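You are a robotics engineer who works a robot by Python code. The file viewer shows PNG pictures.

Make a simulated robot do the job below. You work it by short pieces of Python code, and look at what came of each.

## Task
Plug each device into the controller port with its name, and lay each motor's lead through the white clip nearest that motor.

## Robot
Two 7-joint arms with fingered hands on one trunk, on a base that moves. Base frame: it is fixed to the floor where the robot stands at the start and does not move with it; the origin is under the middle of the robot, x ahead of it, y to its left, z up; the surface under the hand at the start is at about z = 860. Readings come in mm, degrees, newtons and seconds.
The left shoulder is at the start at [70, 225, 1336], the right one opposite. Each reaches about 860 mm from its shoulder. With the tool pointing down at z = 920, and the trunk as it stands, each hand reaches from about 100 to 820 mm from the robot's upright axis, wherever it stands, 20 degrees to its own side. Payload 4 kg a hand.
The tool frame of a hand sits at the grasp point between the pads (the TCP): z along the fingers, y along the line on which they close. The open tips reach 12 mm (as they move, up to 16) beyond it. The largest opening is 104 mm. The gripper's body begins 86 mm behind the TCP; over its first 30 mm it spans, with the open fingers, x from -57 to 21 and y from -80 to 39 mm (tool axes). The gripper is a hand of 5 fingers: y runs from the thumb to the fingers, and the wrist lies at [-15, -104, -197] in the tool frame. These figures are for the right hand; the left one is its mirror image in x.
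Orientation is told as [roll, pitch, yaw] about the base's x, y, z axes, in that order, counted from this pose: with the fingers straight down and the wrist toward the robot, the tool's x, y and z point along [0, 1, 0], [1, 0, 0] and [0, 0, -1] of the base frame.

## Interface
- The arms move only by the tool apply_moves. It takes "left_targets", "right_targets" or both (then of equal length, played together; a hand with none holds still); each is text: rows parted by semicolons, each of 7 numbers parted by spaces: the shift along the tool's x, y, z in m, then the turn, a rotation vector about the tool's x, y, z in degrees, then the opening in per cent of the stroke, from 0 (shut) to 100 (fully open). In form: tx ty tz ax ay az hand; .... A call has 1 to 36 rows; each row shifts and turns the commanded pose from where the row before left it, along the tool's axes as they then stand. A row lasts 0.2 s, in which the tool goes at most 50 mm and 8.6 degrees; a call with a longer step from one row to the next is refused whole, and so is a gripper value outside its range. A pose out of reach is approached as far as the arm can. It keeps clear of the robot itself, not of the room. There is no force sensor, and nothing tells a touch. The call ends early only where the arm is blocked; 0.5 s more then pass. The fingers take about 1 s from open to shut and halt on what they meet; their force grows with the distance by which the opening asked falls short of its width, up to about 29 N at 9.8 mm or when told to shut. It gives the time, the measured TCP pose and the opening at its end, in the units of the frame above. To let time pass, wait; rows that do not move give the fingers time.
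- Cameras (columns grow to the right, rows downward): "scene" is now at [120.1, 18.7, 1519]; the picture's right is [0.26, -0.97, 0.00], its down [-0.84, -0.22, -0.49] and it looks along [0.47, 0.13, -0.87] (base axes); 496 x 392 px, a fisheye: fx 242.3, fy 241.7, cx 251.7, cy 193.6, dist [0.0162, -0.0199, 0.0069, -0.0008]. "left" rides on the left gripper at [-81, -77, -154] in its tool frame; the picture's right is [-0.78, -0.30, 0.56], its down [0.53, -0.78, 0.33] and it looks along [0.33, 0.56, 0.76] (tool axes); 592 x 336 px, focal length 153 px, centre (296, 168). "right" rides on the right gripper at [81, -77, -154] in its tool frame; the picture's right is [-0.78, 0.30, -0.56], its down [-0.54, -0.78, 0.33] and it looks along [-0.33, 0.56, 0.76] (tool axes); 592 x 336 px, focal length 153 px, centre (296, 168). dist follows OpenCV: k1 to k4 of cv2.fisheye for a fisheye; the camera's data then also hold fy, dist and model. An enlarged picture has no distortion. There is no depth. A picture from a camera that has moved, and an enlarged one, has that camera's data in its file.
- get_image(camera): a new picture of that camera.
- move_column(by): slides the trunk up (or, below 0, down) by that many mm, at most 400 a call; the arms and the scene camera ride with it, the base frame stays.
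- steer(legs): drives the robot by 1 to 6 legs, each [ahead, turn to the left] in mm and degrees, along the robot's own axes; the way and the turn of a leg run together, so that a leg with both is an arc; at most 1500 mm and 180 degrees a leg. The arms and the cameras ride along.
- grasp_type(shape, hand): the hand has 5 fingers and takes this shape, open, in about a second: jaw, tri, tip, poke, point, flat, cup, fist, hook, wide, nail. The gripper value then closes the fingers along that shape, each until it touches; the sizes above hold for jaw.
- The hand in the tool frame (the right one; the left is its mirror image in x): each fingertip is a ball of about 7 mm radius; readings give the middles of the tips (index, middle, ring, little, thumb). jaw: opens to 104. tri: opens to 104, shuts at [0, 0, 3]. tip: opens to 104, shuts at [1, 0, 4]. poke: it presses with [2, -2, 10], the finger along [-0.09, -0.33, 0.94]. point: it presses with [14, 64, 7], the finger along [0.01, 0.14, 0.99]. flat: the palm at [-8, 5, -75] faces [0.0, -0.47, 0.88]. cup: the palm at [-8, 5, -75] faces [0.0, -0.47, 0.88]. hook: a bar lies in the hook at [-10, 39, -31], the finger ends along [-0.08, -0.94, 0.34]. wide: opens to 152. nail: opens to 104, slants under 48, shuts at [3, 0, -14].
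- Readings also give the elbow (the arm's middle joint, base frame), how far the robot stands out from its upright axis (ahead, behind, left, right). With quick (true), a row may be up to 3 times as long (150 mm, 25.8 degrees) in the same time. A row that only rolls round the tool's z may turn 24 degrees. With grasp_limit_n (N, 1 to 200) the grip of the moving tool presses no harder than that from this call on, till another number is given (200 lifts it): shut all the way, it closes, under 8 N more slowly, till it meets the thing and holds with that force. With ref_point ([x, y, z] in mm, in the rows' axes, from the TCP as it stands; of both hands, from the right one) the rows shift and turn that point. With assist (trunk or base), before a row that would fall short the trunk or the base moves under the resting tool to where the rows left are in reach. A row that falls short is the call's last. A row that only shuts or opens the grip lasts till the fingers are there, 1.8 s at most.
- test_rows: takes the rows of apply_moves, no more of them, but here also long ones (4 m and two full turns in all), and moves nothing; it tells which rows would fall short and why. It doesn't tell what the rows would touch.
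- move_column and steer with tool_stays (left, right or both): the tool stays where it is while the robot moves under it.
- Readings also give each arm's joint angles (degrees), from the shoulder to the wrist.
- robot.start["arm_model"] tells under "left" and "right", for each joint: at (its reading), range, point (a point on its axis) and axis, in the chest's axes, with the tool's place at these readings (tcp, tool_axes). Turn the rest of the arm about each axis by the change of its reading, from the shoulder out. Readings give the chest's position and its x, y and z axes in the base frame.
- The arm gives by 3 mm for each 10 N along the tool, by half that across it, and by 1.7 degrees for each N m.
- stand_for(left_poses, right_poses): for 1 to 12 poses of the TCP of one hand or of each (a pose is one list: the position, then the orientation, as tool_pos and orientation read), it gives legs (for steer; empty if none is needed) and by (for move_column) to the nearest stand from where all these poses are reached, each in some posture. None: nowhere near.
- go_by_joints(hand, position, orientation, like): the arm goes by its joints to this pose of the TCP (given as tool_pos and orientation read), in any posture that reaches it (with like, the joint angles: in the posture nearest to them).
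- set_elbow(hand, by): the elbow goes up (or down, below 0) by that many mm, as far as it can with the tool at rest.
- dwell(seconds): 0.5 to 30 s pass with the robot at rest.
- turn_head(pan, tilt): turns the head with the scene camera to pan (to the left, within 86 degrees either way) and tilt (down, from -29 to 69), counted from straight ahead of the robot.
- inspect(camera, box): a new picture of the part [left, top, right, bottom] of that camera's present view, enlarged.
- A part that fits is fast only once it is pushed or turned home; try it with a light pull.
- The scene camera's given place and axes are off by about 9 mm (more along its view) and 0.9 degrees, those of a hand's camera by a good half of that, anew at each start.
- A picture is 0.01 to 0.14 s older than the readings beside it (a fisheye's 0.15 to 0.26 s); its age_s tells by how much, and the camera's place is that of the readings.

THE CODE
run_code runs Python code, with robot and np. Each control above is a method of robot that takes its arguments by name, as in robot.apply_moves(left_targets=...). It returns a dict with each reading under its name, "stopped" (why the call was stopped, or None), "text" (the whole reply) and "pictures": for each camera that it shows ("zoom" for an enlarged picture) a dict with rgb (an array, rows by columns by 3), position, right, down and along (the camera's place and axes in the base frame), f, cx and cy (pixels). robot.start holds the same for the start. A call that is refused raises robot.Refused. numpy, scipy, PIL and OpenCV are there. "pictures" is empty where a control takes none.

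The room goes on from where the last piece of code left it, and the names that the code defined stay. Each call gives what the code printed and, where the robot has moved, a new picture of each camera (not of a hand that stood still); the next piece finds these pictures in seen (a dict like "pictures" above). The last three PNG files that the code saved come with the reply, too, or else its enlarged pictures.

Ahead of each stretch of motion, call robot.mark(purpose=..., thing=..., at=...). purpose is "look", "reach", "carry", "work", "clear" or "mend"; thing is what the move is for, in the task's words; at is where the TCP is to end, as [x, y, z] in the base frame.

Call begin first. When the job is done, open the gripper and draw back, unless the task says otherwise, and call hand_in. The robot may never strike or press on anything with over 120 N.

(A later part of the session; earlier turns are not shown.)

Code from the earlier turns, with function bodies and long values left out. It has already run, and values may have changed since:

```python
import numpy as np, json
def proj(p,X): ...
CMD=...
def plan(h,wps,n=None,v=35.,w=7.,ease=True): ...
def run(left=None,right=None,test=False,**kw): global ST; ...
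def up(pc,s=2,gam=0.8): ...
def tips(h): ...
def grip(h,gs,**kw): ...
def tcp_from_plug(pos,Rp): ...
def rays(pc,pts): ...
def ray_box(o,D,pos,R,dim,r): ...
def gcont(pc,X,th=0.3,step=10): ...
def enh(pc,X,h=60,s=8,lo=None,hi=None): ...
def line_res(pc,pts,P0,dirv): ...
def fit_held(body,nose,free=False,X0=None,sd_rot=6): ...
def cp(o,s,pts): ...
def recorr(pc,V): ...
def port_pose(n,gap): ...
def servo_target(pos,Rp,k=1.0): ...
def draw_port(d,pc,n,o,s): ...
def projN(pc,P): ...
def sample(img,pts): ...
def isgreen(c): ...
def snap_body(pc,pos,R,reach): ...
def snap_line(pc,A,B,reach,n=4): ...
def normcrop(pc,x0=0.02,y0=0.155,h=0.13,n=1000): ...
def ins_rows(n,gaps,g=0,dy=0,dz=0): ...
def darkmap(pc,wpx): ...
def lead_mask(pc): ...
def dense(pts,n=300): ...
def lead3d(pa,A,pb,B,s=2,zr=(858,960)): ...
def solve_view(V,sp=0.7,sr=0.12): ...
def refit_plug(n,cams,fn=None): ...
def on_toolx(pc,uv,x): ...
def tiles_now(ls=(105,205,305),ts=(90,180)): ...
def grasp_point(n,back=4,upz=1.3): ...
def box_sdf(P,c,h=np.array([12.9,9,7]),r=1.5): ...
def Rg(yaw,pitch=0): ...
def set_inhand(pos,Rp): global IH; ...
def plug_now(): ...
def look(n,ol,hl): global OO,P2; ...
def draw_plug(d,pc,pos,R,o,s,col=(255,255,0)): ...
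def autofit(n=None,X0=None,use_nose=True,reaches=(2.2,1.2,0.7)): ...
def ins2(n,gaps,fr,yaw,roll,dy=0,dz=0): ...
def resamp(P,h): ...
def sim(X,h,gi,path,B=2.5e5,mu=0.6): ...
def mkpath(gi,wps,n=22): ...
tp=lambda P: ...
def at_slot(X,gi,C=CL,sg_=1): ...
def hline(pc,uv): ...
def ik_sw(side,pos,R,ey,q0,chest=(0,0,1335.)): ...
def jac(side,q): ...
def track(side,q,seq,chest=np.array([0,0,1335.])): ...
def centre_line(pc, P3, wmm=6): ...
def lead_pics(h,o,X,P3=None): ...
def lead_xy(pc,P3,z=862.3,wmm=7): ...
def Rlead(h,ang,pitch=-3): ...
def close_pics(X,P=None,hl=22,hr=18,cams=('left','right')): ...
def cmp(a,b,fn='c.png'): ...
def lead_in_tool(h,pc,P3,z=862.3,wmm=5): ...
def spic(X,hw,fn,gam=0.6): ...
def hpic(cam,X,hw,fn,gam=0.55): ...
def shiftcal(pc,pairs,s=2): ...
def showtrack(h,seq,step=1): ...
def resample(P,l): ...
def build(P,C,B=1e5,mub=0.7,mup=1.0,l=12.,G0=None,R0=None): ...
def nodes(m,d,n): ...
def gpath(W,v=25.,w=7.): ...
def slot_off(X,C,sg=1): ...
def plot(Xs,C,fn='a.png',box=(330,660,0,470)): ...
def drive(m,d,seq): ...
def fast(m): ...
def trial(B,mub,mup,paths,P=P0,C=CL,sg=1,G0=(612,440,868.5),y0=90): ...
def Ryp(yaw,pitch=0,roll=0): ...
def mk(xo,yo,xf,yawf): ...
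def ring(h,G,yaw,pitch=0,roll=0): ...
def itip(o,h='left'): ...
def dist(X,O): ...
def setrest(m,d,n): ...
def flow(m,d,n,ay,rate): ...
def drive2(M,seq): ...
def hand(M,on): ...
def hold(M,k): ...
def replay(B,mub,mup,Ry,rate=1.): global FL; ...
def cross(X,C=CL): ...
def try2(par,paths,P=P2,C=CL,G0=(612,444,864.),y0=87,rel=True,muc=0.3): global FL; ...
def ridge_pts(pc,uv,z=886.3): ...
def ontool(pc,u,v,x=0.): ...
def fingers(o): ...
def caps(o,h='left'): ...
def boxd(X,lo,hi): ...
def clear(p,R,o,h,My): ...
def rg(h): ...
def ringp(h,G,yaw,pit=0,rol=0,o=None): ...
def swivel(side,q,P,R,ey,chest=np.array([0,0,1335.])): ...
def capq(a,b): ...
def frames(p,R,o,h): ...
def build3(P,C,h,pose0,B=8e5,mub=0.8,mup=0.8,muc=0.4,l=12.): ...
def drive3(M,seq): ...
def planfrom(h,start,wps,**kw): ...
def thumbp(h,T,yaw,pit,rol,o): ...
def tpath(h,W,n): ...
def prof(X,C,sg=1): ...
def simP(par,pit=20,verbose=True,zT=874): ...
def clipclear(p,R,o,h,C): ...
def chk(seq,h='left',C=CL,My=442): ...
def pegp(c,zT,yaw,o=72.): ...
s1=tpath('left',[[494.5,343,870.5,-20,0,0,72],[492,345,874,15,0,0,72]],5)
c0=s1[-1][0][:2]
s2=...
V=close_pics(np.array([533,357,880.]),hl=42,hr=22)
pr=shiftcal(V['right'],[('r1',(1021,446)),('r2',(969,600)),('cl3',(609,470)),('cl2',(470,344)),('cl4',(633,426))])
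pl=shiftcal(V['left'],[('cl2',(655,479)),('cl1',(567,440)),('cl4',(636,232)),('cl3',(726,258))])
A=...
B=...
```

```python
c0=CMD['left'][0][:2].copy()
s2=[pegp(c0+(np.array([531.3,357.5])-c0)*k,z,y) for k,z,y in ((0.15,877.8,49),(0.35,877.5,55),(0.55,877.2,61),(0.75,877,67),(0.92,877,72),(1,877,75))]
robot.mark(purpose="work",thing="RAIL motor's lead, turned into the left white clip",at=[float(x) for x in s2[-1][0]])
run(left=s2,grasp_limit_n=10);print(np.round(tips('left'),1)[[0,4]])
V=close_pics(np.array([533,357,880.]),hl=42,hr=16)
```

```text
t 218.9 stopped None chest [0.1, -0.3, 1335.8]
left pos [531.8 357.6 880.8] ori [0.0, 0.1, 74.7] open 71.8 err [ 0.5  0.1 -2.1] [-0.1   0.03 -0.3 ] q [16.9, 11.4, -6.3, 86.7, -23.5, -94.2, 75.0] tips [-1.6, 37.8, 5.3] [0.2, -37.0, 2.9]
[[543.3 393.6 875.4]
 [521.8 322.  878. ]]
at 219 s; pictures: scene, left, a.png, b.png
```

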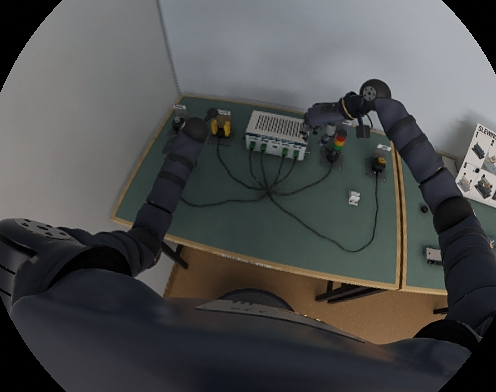

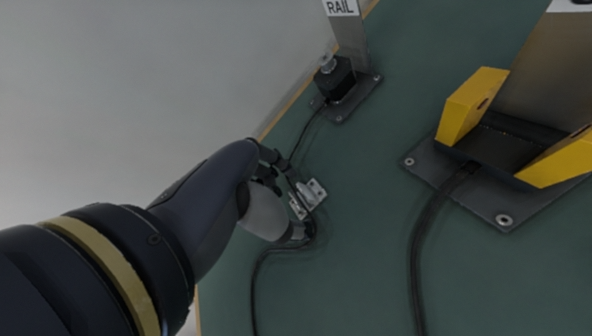

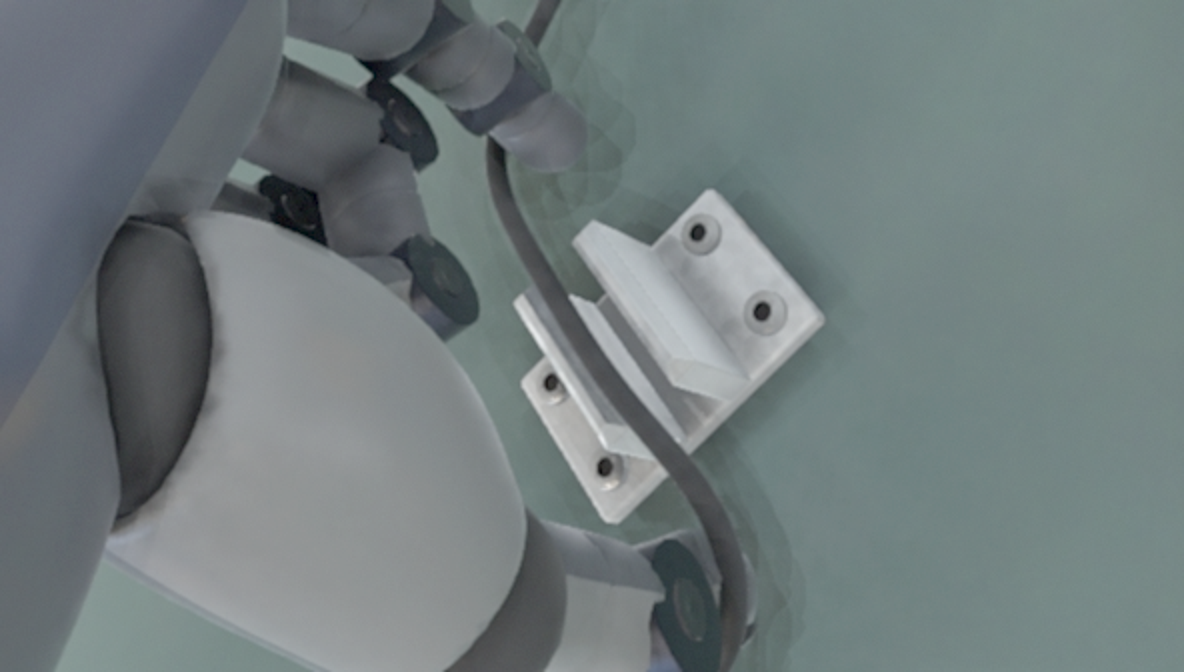

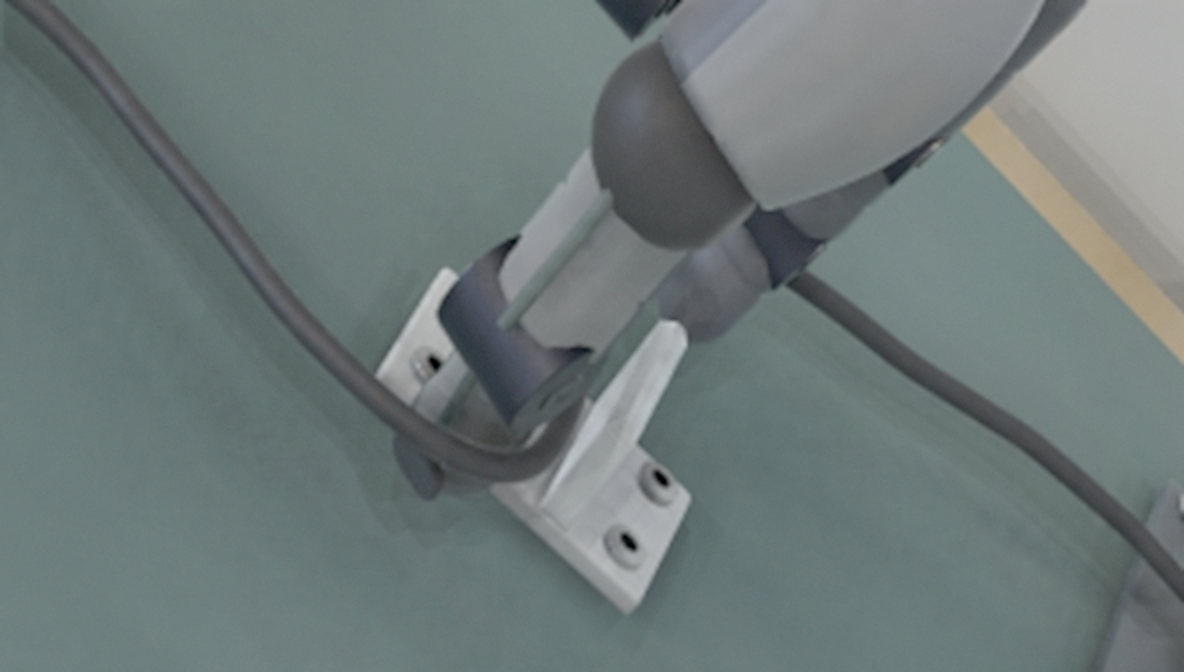

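```python
pr=shiftcal(V['right'],[('cl3',(625,545)),('cl4',(658,483)),('cl2',(430,364))])
pl=shiftcal(V['left'],[('cl2',(605,468)),('cl1',(550,384)),('cl4',(698,233)),('cl3',(762,312))])
A=[(496,150),(500,190),(515,228),(540,270),(565,315),(590,355),(620,397),(655,437),(685,472),(715,520),(733,570),(734,620),(728,660)]
B=[(578,395),(568,420),(555,443),(535,460),(505,467),(470,458),(430,438),(390,407),(340,365),(290,310),(240,245)]
print(lead3d(pl,A[5:],pr,B).round(1))
for z in (880,884,888): print(z,ridge_pts(pl,A[:9],z)[:,:2].tolist())
```

```text
shift [[-6.0, 1.5], [-5.7, 2.1], [-8.3, -1.4]]
shift [[0.8, -0.9], [0.2, -0.3], [1.3, -1.6], [1.3, -1.6]]
[[528.3 357.5 878.   26.7]
 [530.2 346.3 882.5  13.1]
 [532.4 336.5 885.5   0.2]
 [525.7 338.5 865.5   0.2]
 [530.9 324.2 880.2   0.2]
 [531.1 315.7 885.8   3.7]
 [531.  308.4 894.2   0.1]
 [530.6 303.5 901.2   0.2]]
880 [[535.6, 398.2], [532.1, 391.4], [530.5, 383.5], [530.0, 374.0], [529.3, 364.5], [529.0, 356.3], [529.3, 347.6], [530.3, 339.1], [531.1, 332.2]]
884 [[537.0, 394.8], [533.5, 388.2], [532.0, 380.5], [531.5, 371.2], [530.8, 362.0], [530.5, 353.9], [530.8, 345.5], [531.8, 337.2], [532.6, 330.5]]
888 [[538.3, 391.3], [535.0, 384.9], [533.5, 377.4], [533.0, 368.3], [532.3, 359.4], [532.1, 351.6], [532.3, 343.4], [533.3, 335.3], [534.0, 328.7]]
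at 219 s; pictures: none, as the robot has not moved
```

```python
p0=CMD['left'][0].copy()
s2=[(p0+np.array([1.2,0,0])*min(1,2*k)+np.array([0,0,-8.3])*k,Ryp(75,-1.3*k),72.) for k in (0.15,0.4,0.65,0.85,1,1)]
robot.mark(purpose="work",thing="RAIL motor's lead, lowered into the left white clip",at=[float(x) for x in s2[-1][0]])
run(left=s2,grasp_limit_n=10);print(np.round(tips('left'),1)[[0,4]])
V=close_pics(np.array([533,357,876.]),hl=42,hr=16)
```

```text
t 220.7 stopped None chest [-0.2, -0.1, 1335.7]
left pos [532.6 358.1 873.1] ori [0.1, -1.1, 74.7] open 71.3 err [ 0.1  0.6 -1.5] [-0.17  0.15 -0.3 ] q [16.6, 11.1, -6.9, 85.3, -24.7, -92.7, 76.2] tips [-0.6, 40.4, 3.3] [-0.5, -40.0, 2.7]
[[543.8 397.  870.6]
 [522.5 319.4 869.6]]
at 221 s; pictures: scene, left, a.png, b.png
```

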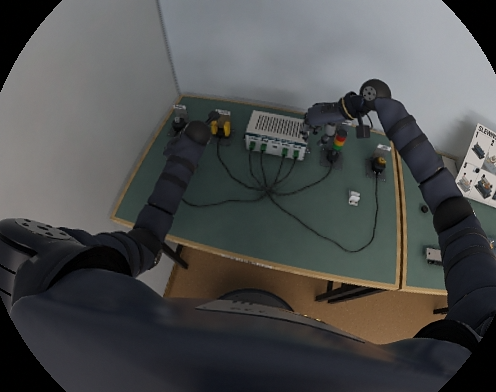

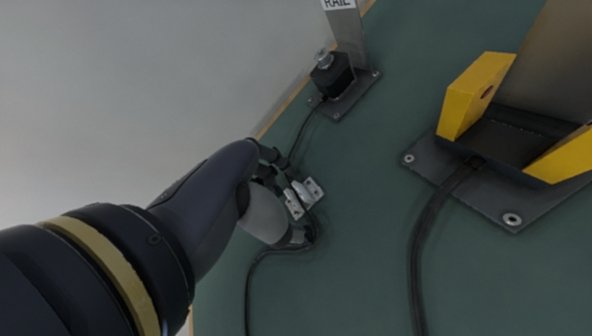

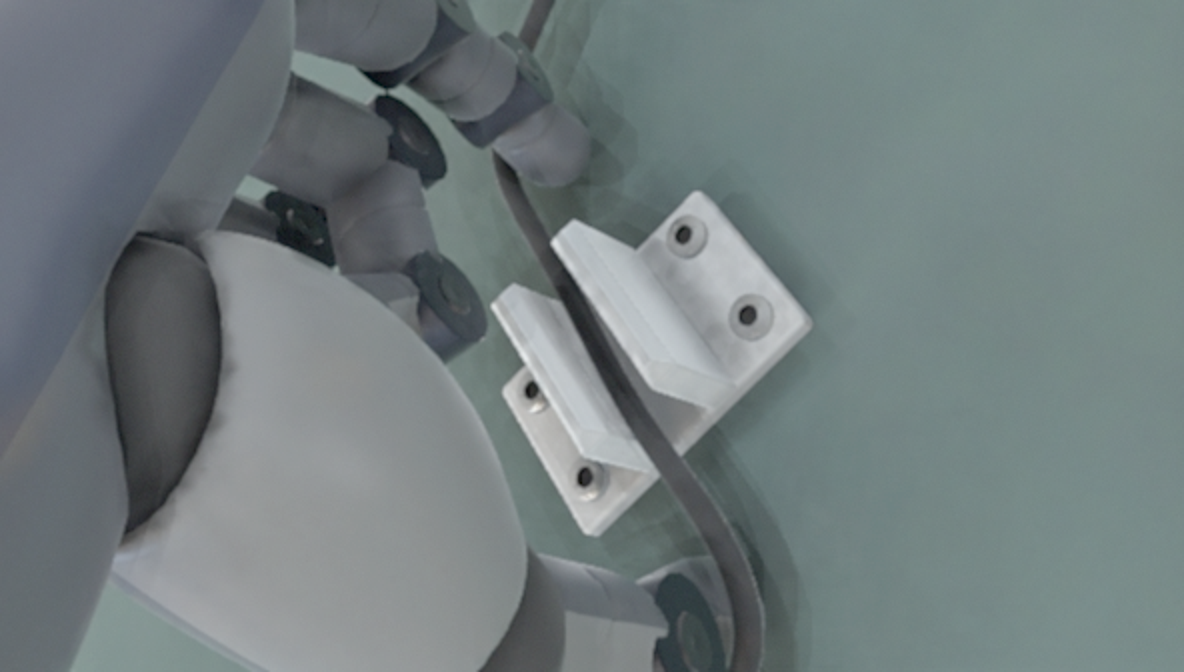

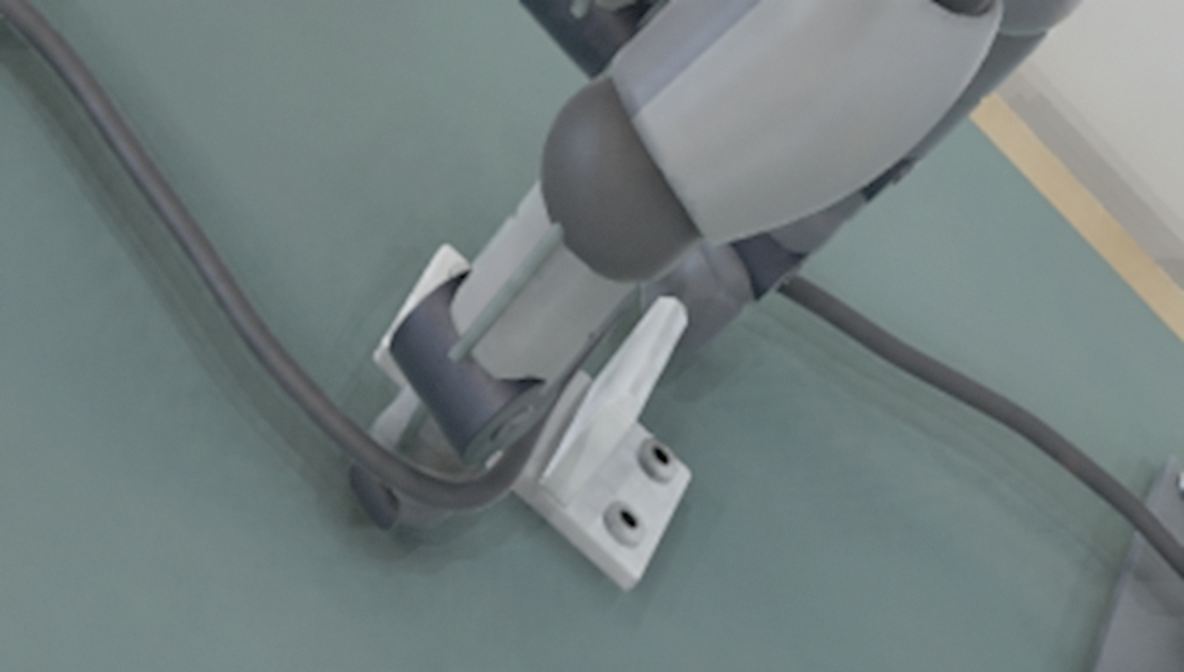

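```python
pr=shiftcal(V['right'],[('cl3',(626,523)),('cl4',(659,460))])
pl=shiftcal(V['left'],[('cl2',(586,478)),('cl1',(532,391)),('cl4',(684,235)),('cl3',(748,315))])
A=[(505,172),(520,208),(545,252),(570,298),(598,346),(622,390),(648,432),(672,470),(700,508),(725,548),(744,595),(748,640)]
B=[(640,285),(615,318),(590,350),(565,385),(540,425),(518,460),(495,485),(470,494),(435,492),(400,476),(360,447),(320,410),(270,355)]
print(lead3d(pl,A,pr,B).round(1))
for z in (870,874,878): print(z,ridge_pts(pl,A[:9],z)[:,:2].tolist())
```

```text
shift [[-5.5, 0.7], [-5.2, 0.8]]
shift [[1.0, -0.5], [0.6, 0.1], [0.6, -0.5], [0.4, -1.2]]
[[533.  400.7 868.   16.9]
 [533.6 387.8 873.8   8.4]
 [534.2 375.  877.2   0.2]
 [533.5 365.3 877.5   0.2]
 [532.6 356.4 876.5   0.3]
 [532.1 348.  877.    0.2]
 [531.9 340.4 877.    0.3]
 [531.8 333.8 877.    0.3]
 [531.7 327.7 875.8   0.3]
 [527.8 325.2 866.    0.2]
 [529.7 315.6 874.8   2.8]
 [528.6 309.7 879.    0.3]]
870 [[533.7, 399.0], [532.3, 390.9], [531.6, 380.6], [530.8, 370.6], [530.2, 360.5], [529.5, 352.1], [529.3, 344.1], [529.1, 337.2], [529.5, 330.2]]
874 [[535.1, 395.4], [533.7, 387.6], [533.0, 377.5], [532.2, 367.8], [531.7, 358.0], [531.0, 349.7], [530.8, 342.0], [530.6, 335.2], [531.0, 328.4]]
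878 [[536.5, 391.9], [535.1, 384.3], [534.5, 374.4], [533.7, 365.0], [533.2, 355.4], [532.5, 347.4], [532.3, 339.8], [532.2, 333.3], [532.5, 326.7]]
at 221 s; pictures: none, as the robot has not moved
```

```python
p0=CMD['left'][0].copy()
s2=[(p0+np.array([0,2.0,0])*((75-y)/57),Ryp(y,-1.3*(y-18)/57),72.) for y in (72,67,61,54,46,38,30,23,18)]
robot.mark(purpose="clear",thing="RAIL motor's lead in the left white clip",at=[float(x) for x in s2[-1][0]])
run(left=s2,grasp_limit_n=10);print(np.round(tips('left'),1)[[0,4]])
V=close_pics(np.array([530,355,874.]),hl=45,hr=20)
```

```text
t 222.9 stopped None chest [-0.9, 0.0, 1336.4]
left pos [531.8 360.6 874. ] ori [0.0, 0.0, 17.8] open 73.4 err [-0.7  1.1 -0.6] [ 0.   0.  -0.2] q [6.7, 31.8, -10.6, 95.4, 13.1, -63.8, 33.4] tips [0.0, 45.3, 4.2] [0.0, -46.5, 3.5]
[[574.9 374.4 869.8]
 [487.5 346.4 870.5]]
at 223 s; pictures: scene, left, a.png, b.png
```

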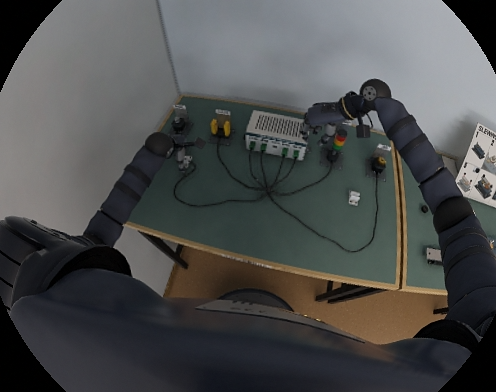

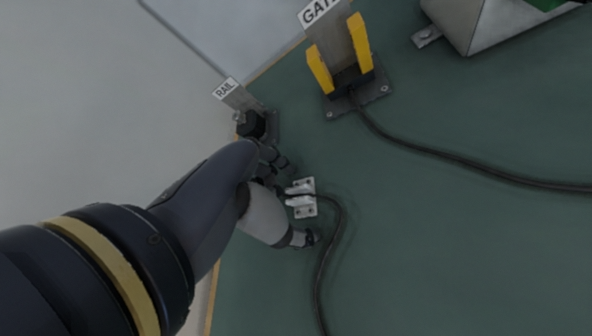

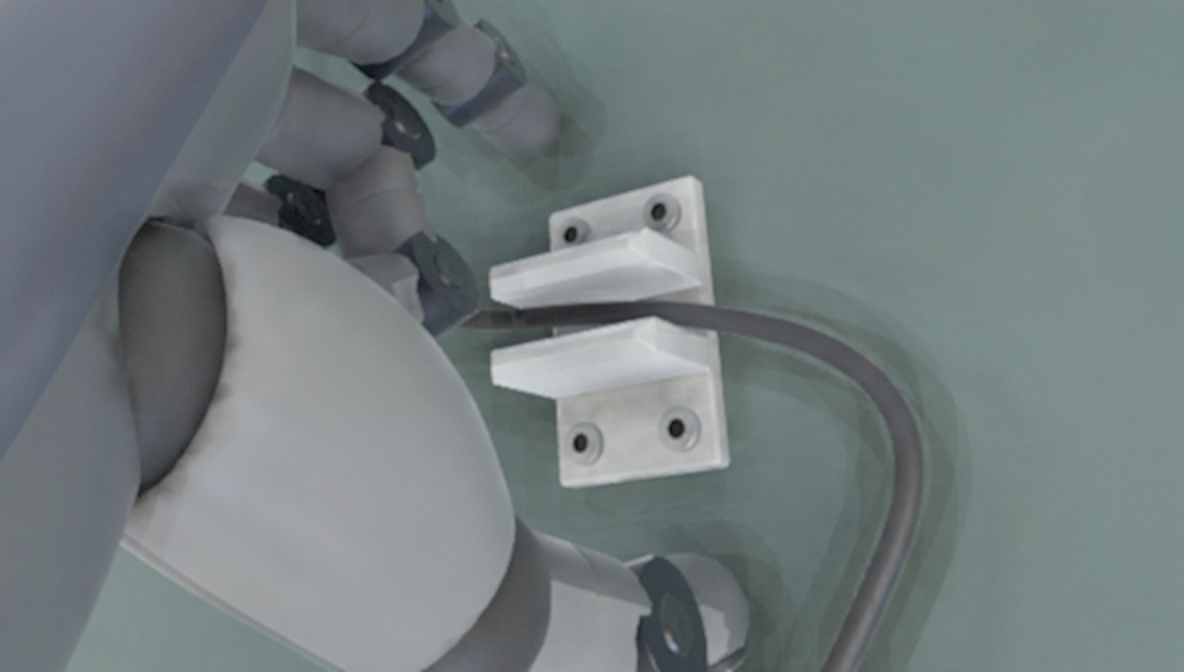

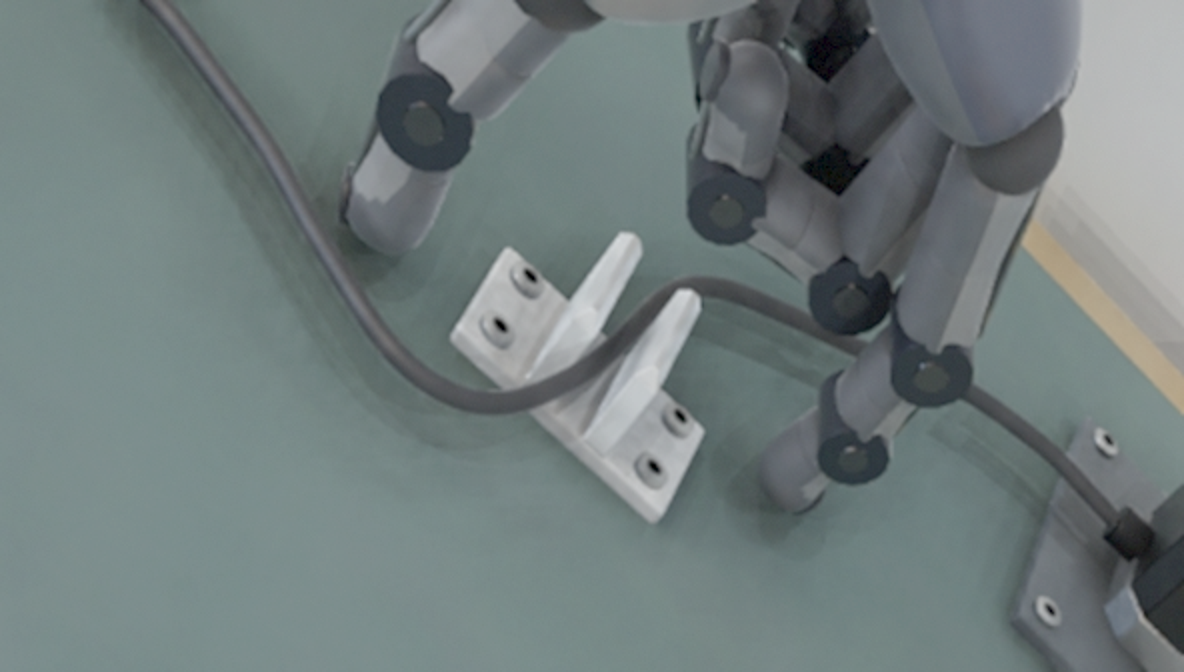

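```python
pr=shiftcal(V['right'],[('cl3',(653,469)),('cl4',(679,418)),('cl2',(498,328)),('cl1',(527,278))])
pl=shiftcal(V['left'],[('cl2',(677,428)),('cl1',(581,443)),('cl4',(570,235)),('cl3',(659,212))])
A=[(480,321),(520,320),(560,317),(600,314),(640,313),(680,314),(720,319),(770,328),(820,345),(870,377),(900,420),(909,470),(897,530),(870,600),(840,660)]
B=[(860,347),(820,330),(780,312),(745,296),(715,287),(685,286),(665,298),(640,322),(615,347),(585,370),(550,389),(520,400),(490,403),(455,395),(420,375),(385,342),(350,295),(310,225),(270,155)]
print(lead3d(pl,A,pr,B).round(1))
```

```text
shift [[-4.5, -0.0], [-4.5, -0.3], [-5.9, -0.6], [-6.3, -0.7]]
shift [[5.5, -5.1], [5.3, -4.8], [4.4, -5.1], [5.2, -5.3]]
[[537.3 382.4 871.8   0.3]
 [535.9 373.7 871.8   0.3]
 [534.5 364.5 873.    0.4]
 [533.4 356.3 873.5   0.2]
 [531.9 348.3 874.5   0.2]
 [530.2 340.6 875.5   0.3]
 [528.2 333.9 875.8   0.4]
 [525.4 326.  875.8   0.2]
 [521.8 318.8 875.8   0.2]
 [516.4 312.4 875.5   0.6]
 [510.4 309.4 875.    0.5]
 [504.1 309.5 874.2   0.2]
 [497.1 312.8 873.    0.4]
 [489.  318.1 872.    0.4]
 [482.1 323.5 871.5   0.2]]
at 223 s; pictures: none, as the robot has not moved
```

```python
p0=CMD['left'][0].copy()
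robot.mark(purpose="reach",thing="RAIL motor's lead at both ends of the left white clip",at=[532.3,357,895])
run(left=[(p0+[0,0,dz],Ryp(y),o) for dz,y,o in ((8,18,76.),(20,20,88.),(29,27,100.))],grasp_limit_n=20)
ST=robot.grasp_type(shape='tip',hand='left');CMD['left'][2]=100.;print(ST['stopped'],ST['left_fingertips'])
seqL=plan('left',[((532.3,357,903),Ryp(62),45.),((532.3,357,896),Ryp(79),37.)],v=20,w=8.4)
run(left=seqL+[seqL[-1]],grasp_limit_n=20);print(np.round(tips('left'),1)[[0,4]])
V=close_pics(np.array([533,357,878.]),hl=36,hr=16)
```

```text
t 224.0 stopped None chest [1.5, -1.8, 1335.5]
left pos [531.5 360.3 901.8] ori [-0.1, -0.1, 27.1] open 100.0 err [-1.   0.8 -1.8] [-0.04 -0.13  0.1 ] q [8.1, 30.0, -9.4, 99.5, 7.5, -73.0, 41.5] tips [-0.3, 54.1, 3.6] [-1.2, -59.1, 2.5]
None [[-0.3, 54.1, 3.6], [9.4, -4.4, -47.0], [25.6, -7.2, -56.1], [36.2, -7.8, -61.9], [-1.4, -60.4, 2.2]]
t 227.0 stopped None chest [1.6, -1.7, 1335.1]
left pos [533.2 356.7 894. ] ori [0.0, 0.2, 78.8] open 37.3 err [ 0.9 -0.3 -2. ] [-0.2   0.04 -0.2 ] q [18.8, 11.9, -7.5, 87.0, -23.1, -98.7, 78.2] tips [-0.3, 24.7, 3.5] [-0.3, -25.5, 2.2]
[[538.3 380.9 890.4]
 [528.5 331.6 891.9]]
at 227 s; pictures: scene, left, a.png, b.png
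```

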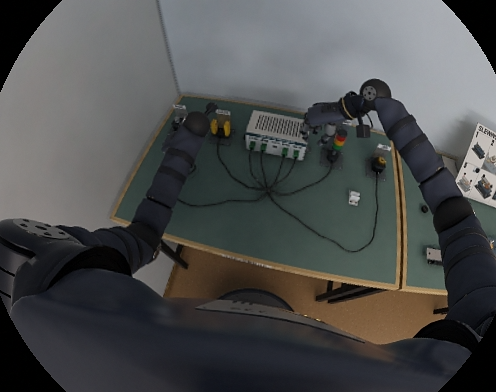

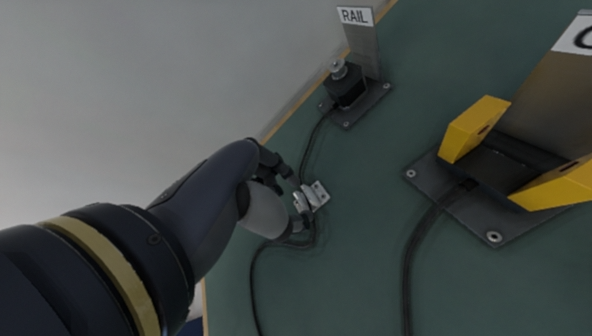

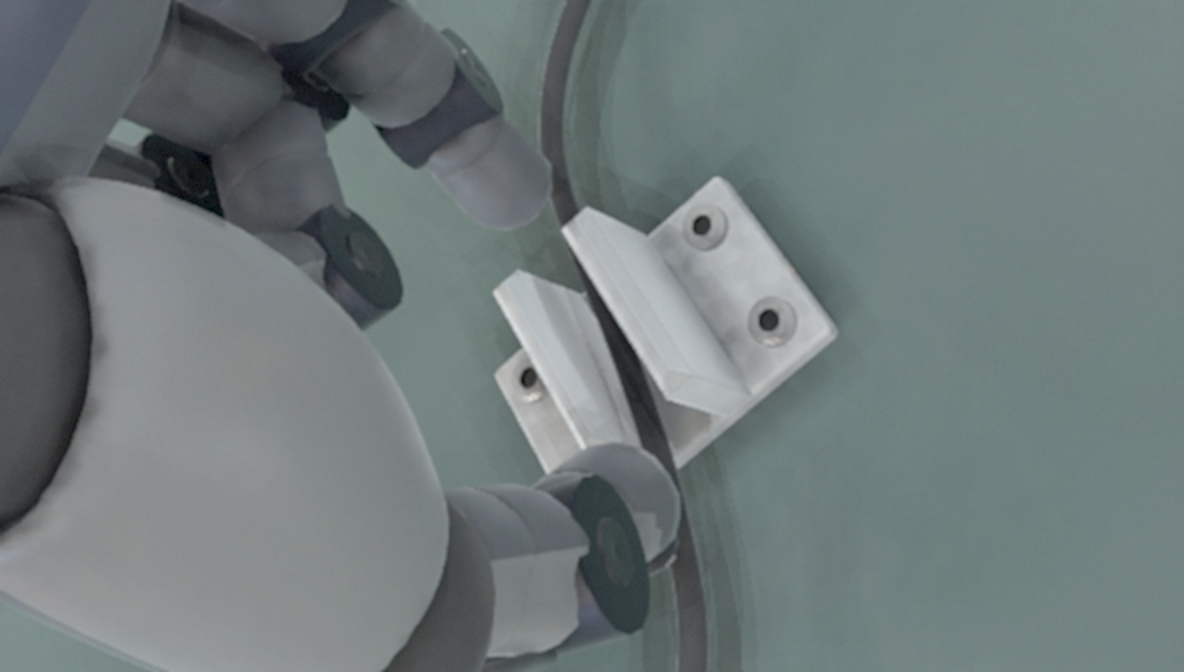

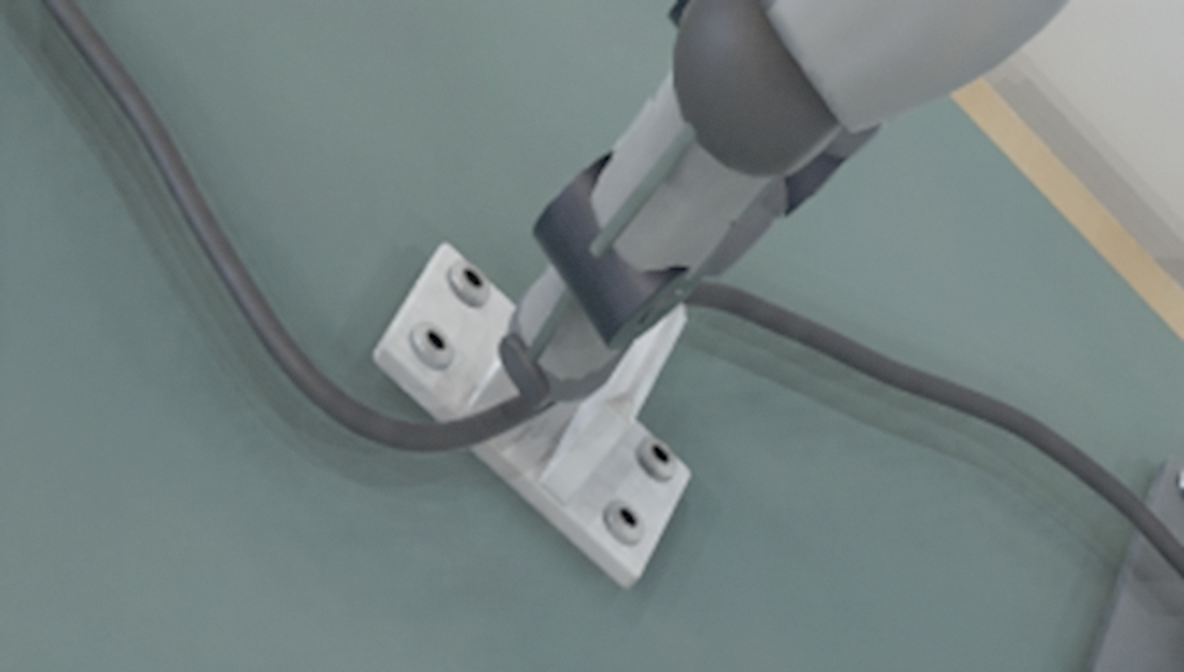

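```python
pr=shiftcal(V['right'],[('cl3',(626,520)),('cl4',(659,458)),('cl2',(434,344)),('cl1',(471,281))])
pl=shiftcal(V['left'],[('cl1',(529,378)),('cl4',(702,225)),('cl3',(769,320))])
for pc,fn in ((pl,'a.png'),(pr,'b.png')):
    im,d=up(pc,2,0.55)
    for t,r0 in zip(np.array(tips('left'))[[0,4]],(7,8)):
        u=proj(pc,t)*2;r=r0*pc['f']*2/((t-pc['position'])@pc['along']);d.ellipse([u[0]-r,u[1]-r,u[0]+r,u[1]+r],outline=(255,255,0))
        for z in (872,875): v=proj(pc,[t[0],t[1],z])*2;d.ellipse([v[0]-3,v[1]-3,v[0]+3,v[1]+3],outline=(255,0,0))
    im.save(fn)
print(ridge_pts(pl,[(573,5),(555,70),(551,130),(557,180),(568,215)],871.8).tolist(),ridge_pts(pl,[(660,460),(675,510),(687,570),(692,620),(692,665)],875.7).tolist())
```

```text
shift [[-5.3, 0.3], [-5.0, 0.9], [-6.2, -0.2], [-6.3, -0.7]]
shift [[1.6, -1.5], [1.7, -1.9], [1.6, -2.2]]
[[555.8, 407.8, 871.8], [547.3, 400.8, 871.8], [541.3, 392.8, 871.8], [537.7, 385.2, 871.8], [536.2, 379.2, 871.8]] [[530.1, 338.9, 875.7], [528.4, 332.4, 875.7], [525.6, 325.4, 875.7], [522.8, 320.2, 875.7], [519.8, 315.9, 875.7]]
at 227 s; pictures: a.png, b.png
```

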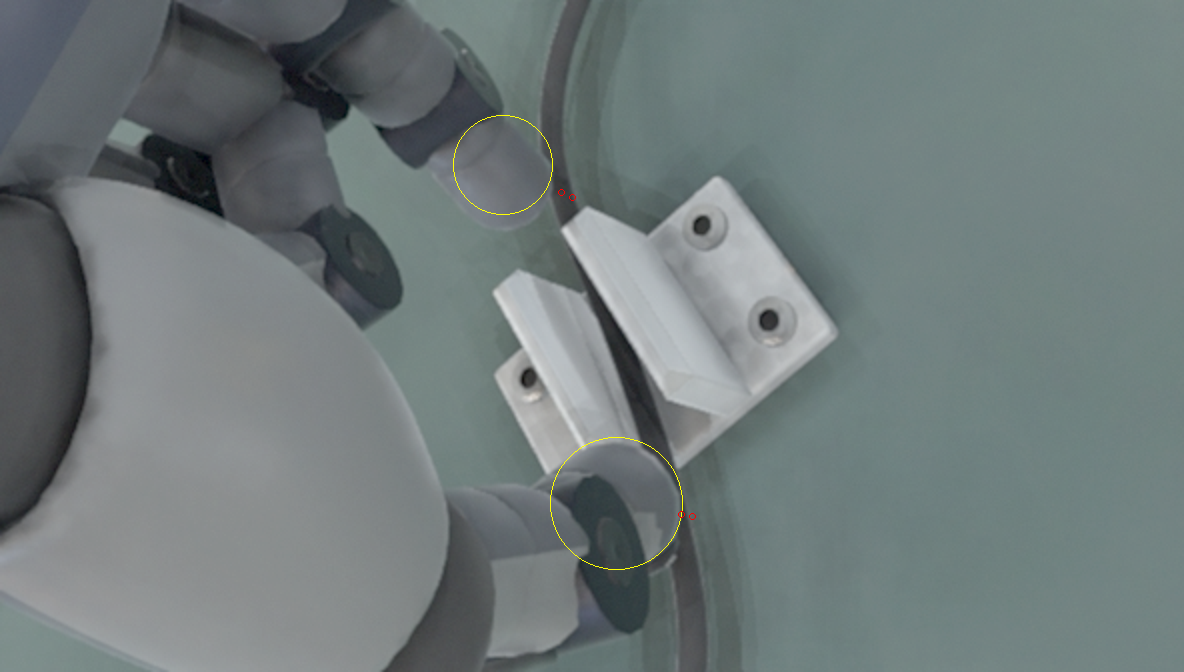

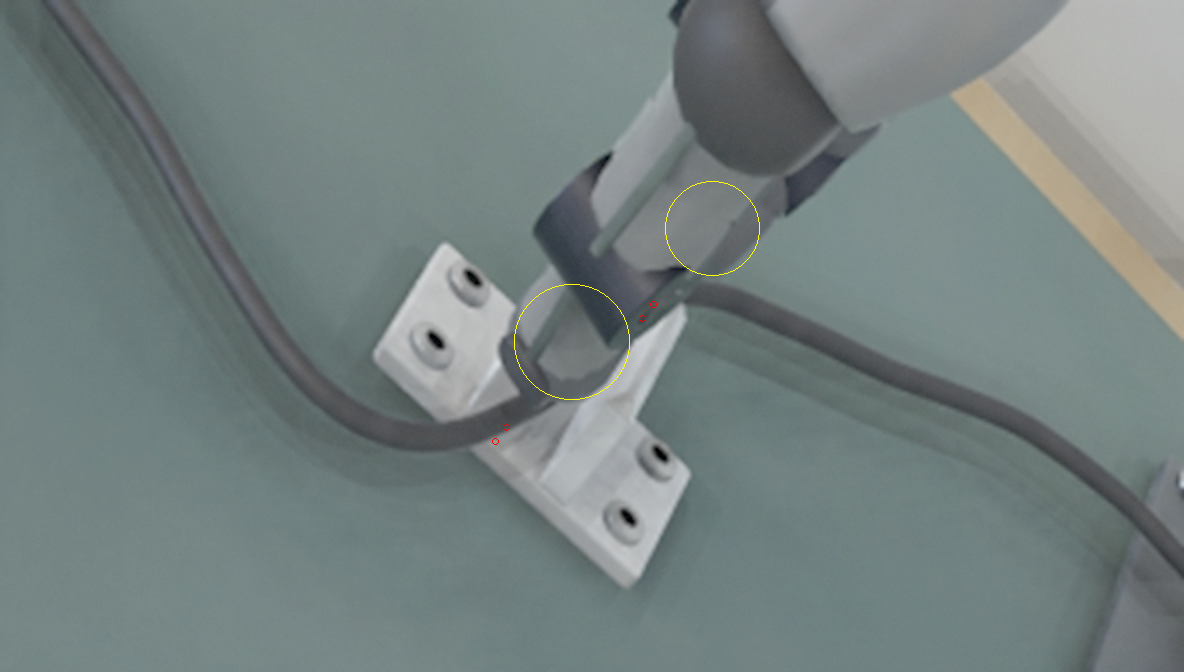

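```python
R_=Ryp(78.5)
robot.mark(purpose="work",thing="RAIL motor's lead, pressed home in the left white clip",at=[532,357.5,879.3])
run(left=[(np.array([531.9,357.5,z]),R_,42.) for z in (894.5,891,887,883.5,881,879.3,879.3)],grasp_limit_n=8);print(np.round(tips('left'),1)[[0,4]])
V=close_pics(np.array([533,357,872.]),hl=36,hr=16)
```

```text
t 228.5 stopped None chest [1.4, -1.5, 1335.1]
left pos [532.  357.6 877.5] ori [0.0, 0.2, 78.7] open 42.3 err [ 0.1  0.1 -1.8] [-0.2   0.04  0.2 ] q [18.1, 11.6, -7.5, 84.6, -23.3, -96.1, 79.4] tips [0.6, 29.4, 4.0] [0.2, -29.6, 3.2]
[[537.2 386.5 873.4]
 [526.  328.6 874.4]]
at 229 s; pictures: scene, left, a.png, b.png
```

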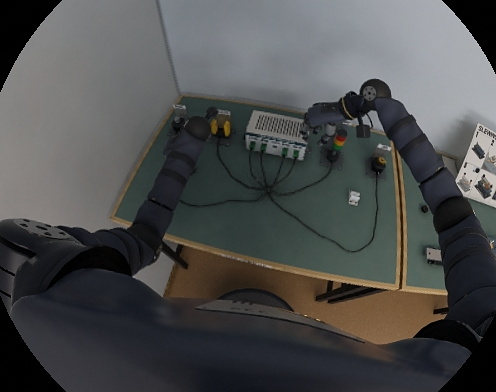

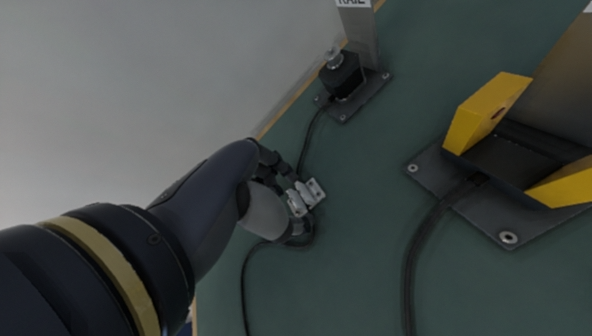

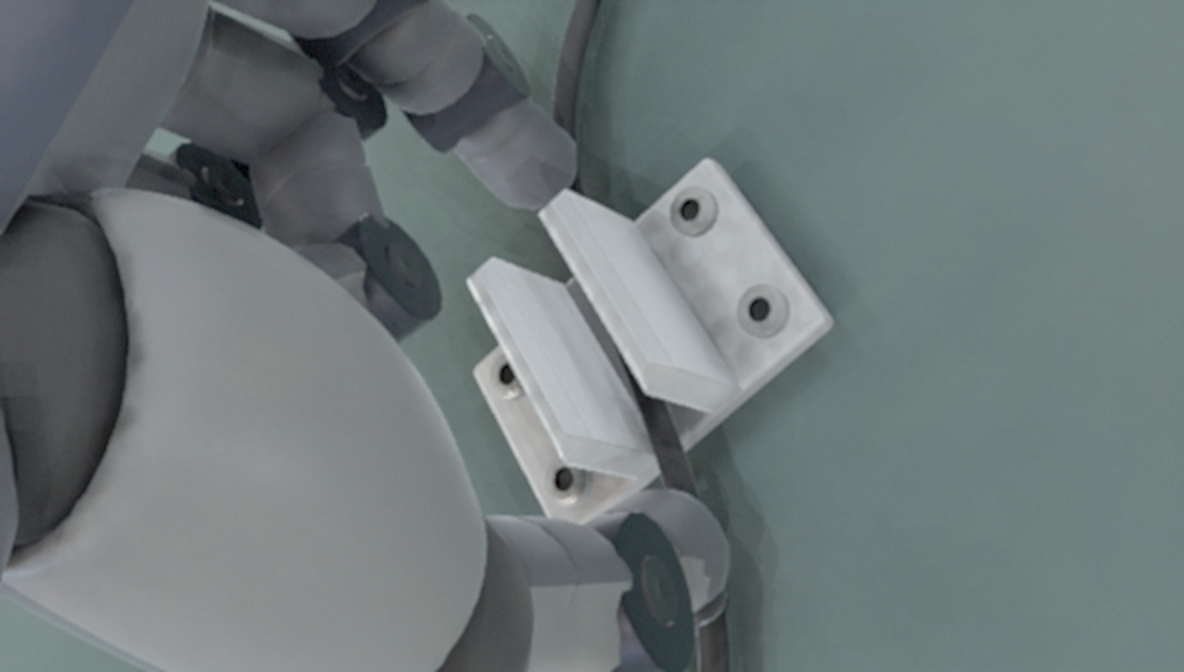

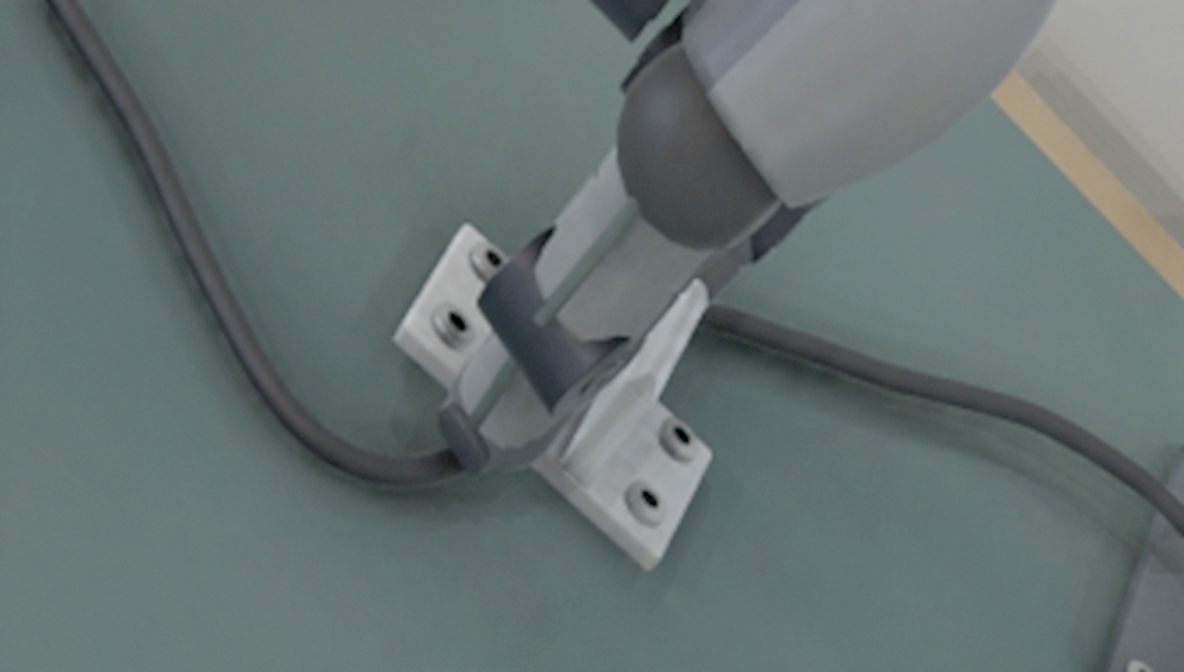

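```python
robot.mark(purpose="clear",thing="RAIL motor's lead in the left white clip",at=[532,350,935])
run(left=[(np.array([531.9,y,z]),Ryp(yw),o) for y,z,yw,o in ((357.5,884,78.5,42.),(357.5,894,78,44.),(357,908,74,50.),(355,923,67,58.),(350,935,59,66.))],grasp_limit_n=20)
V=close_pics(np.array([533,357,872.]),hl=30,hr=16)
```

```text
t 230.0 stopped None chest [1.2, -1.5, 1335.5]
left pos [531.2 350.7 931.9] ori [0.2, 0.1, 58.7] open 69.8 err [-0.7  0.7 -3.1] [ 0.02  0.22 -0.3 ] q [15.4, 18.0, -9.0, 98.9, -13.8, -95.8, 62.4] tips [0.1, 40.8, 4.0] [0.0, -43.2, 2.9]
at 230 s; pictures: scene, left, a.png, b.png
```

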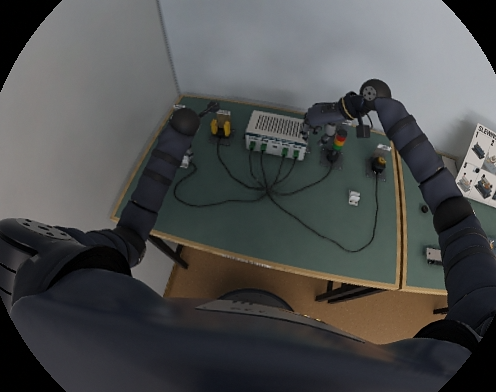

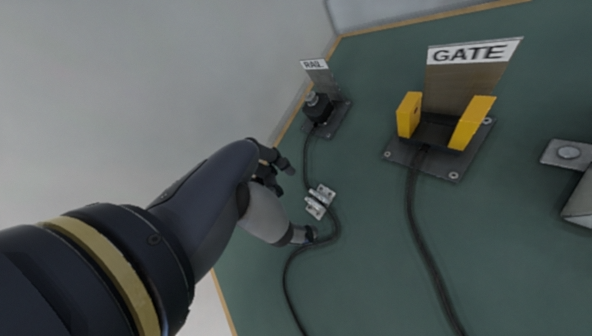

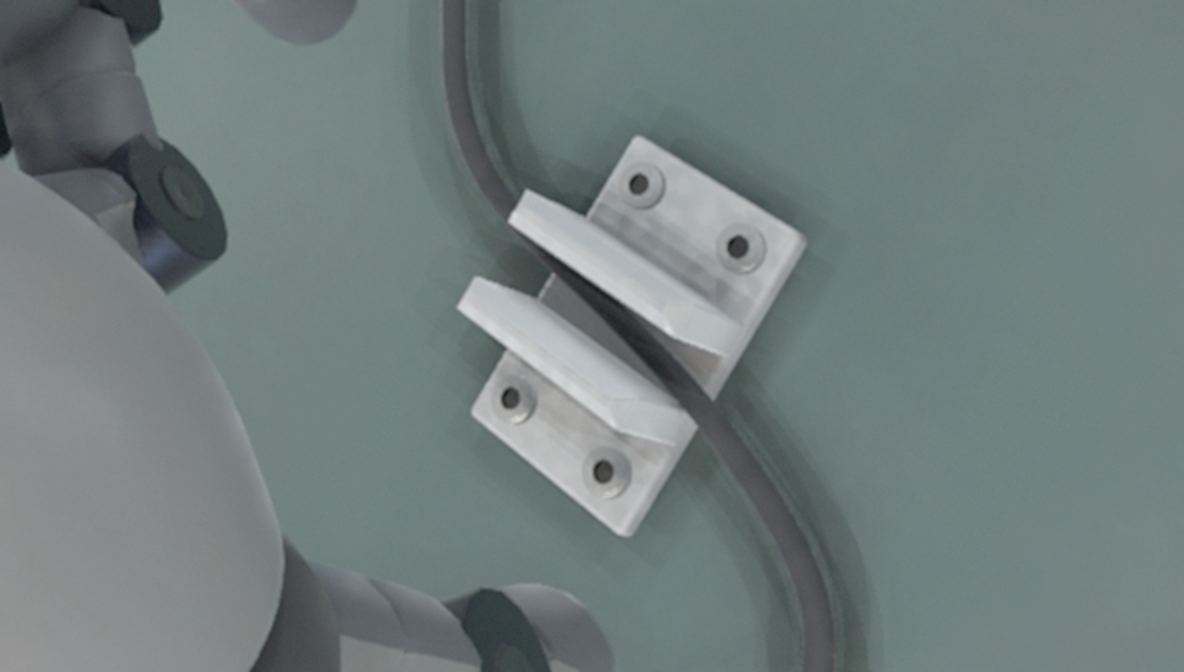

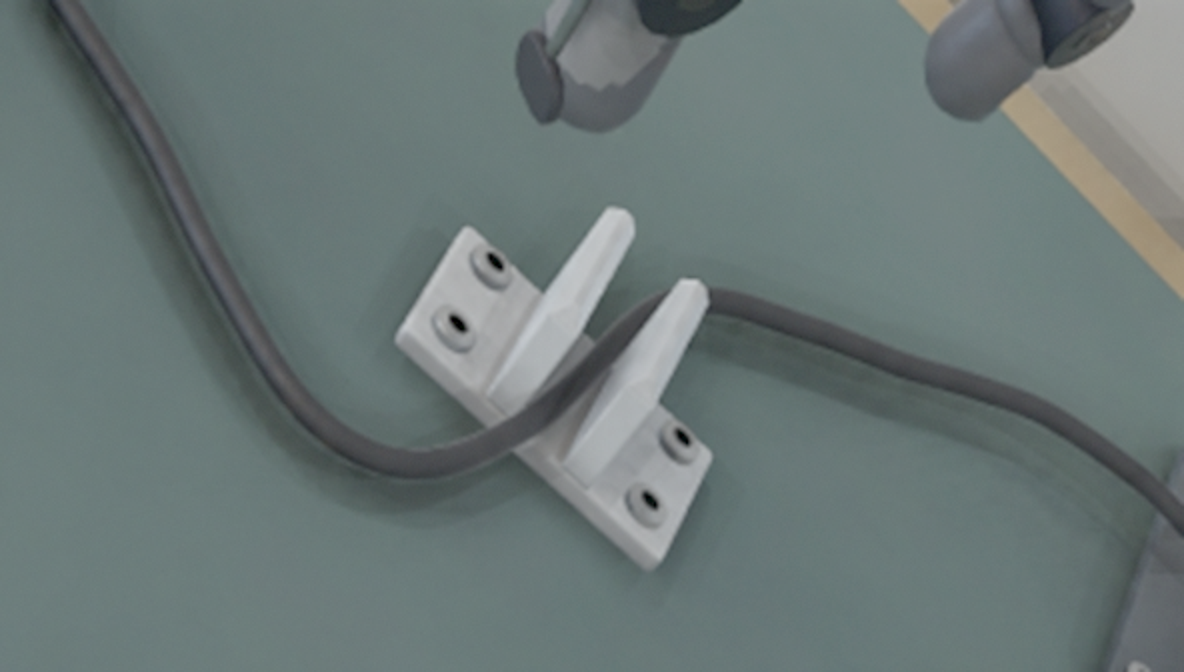

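```python
pr=shiftcal(V['right'],[('cl3',(648,503)),('cl4',(681,440)),('cl2',(456,326)),('cl1',(493,265))])
pl=shiftcal(V['left'],[('cl1',(510,399)),('cl4',(639,184)),('cl3',(738,246)),('cl2',(603,471))])
A=[(460,110),(485,178),(530,240),(575,283),(625,325),(675,378),(715,425),(760,490),(800,565),(820,640)]
B=[(830,338),(780,316),(740,302),(705,298),(665,303),(635,322),(600,358),(565,392),(530,422),(490,445),(450,460),(410,464),(370,456),(330,433)]
print(lead3d(pl,A,pr,B).round(1))
psJ=spic(np.array([500,-200,865.]),75,'a.png')
psR=spic(np.array([600,-270,865.]),28,'b.png')
```

```text
shift [[-5.3, 0.8], [-5.0, 0.9], [-6.2, -0.2], [-6.3, 0.3]]
shift [[1.1, -9.0], [2.6, -10.0], [2.6, -10.5], [1.0, -9.9]]
[[546.  397.5 868.8   0.1]
 [539.4 387.6 868.2   0. ]
 [536.5 371.1 875.5   0.7]
 [534.7 363.4 872.    0. ]
 [537.8 338.8 901.5   0.1]
 [530.6 348.4 861.    0. ]
 [530.  335.9 871.    0.1]
 [530.2 318.4 892.5   0.1]
 [530.2 302.9 915.    0.1]
 [515.3 312.5 865.8   0.2]]
at 230 s; pictures: a.png, b.png
```

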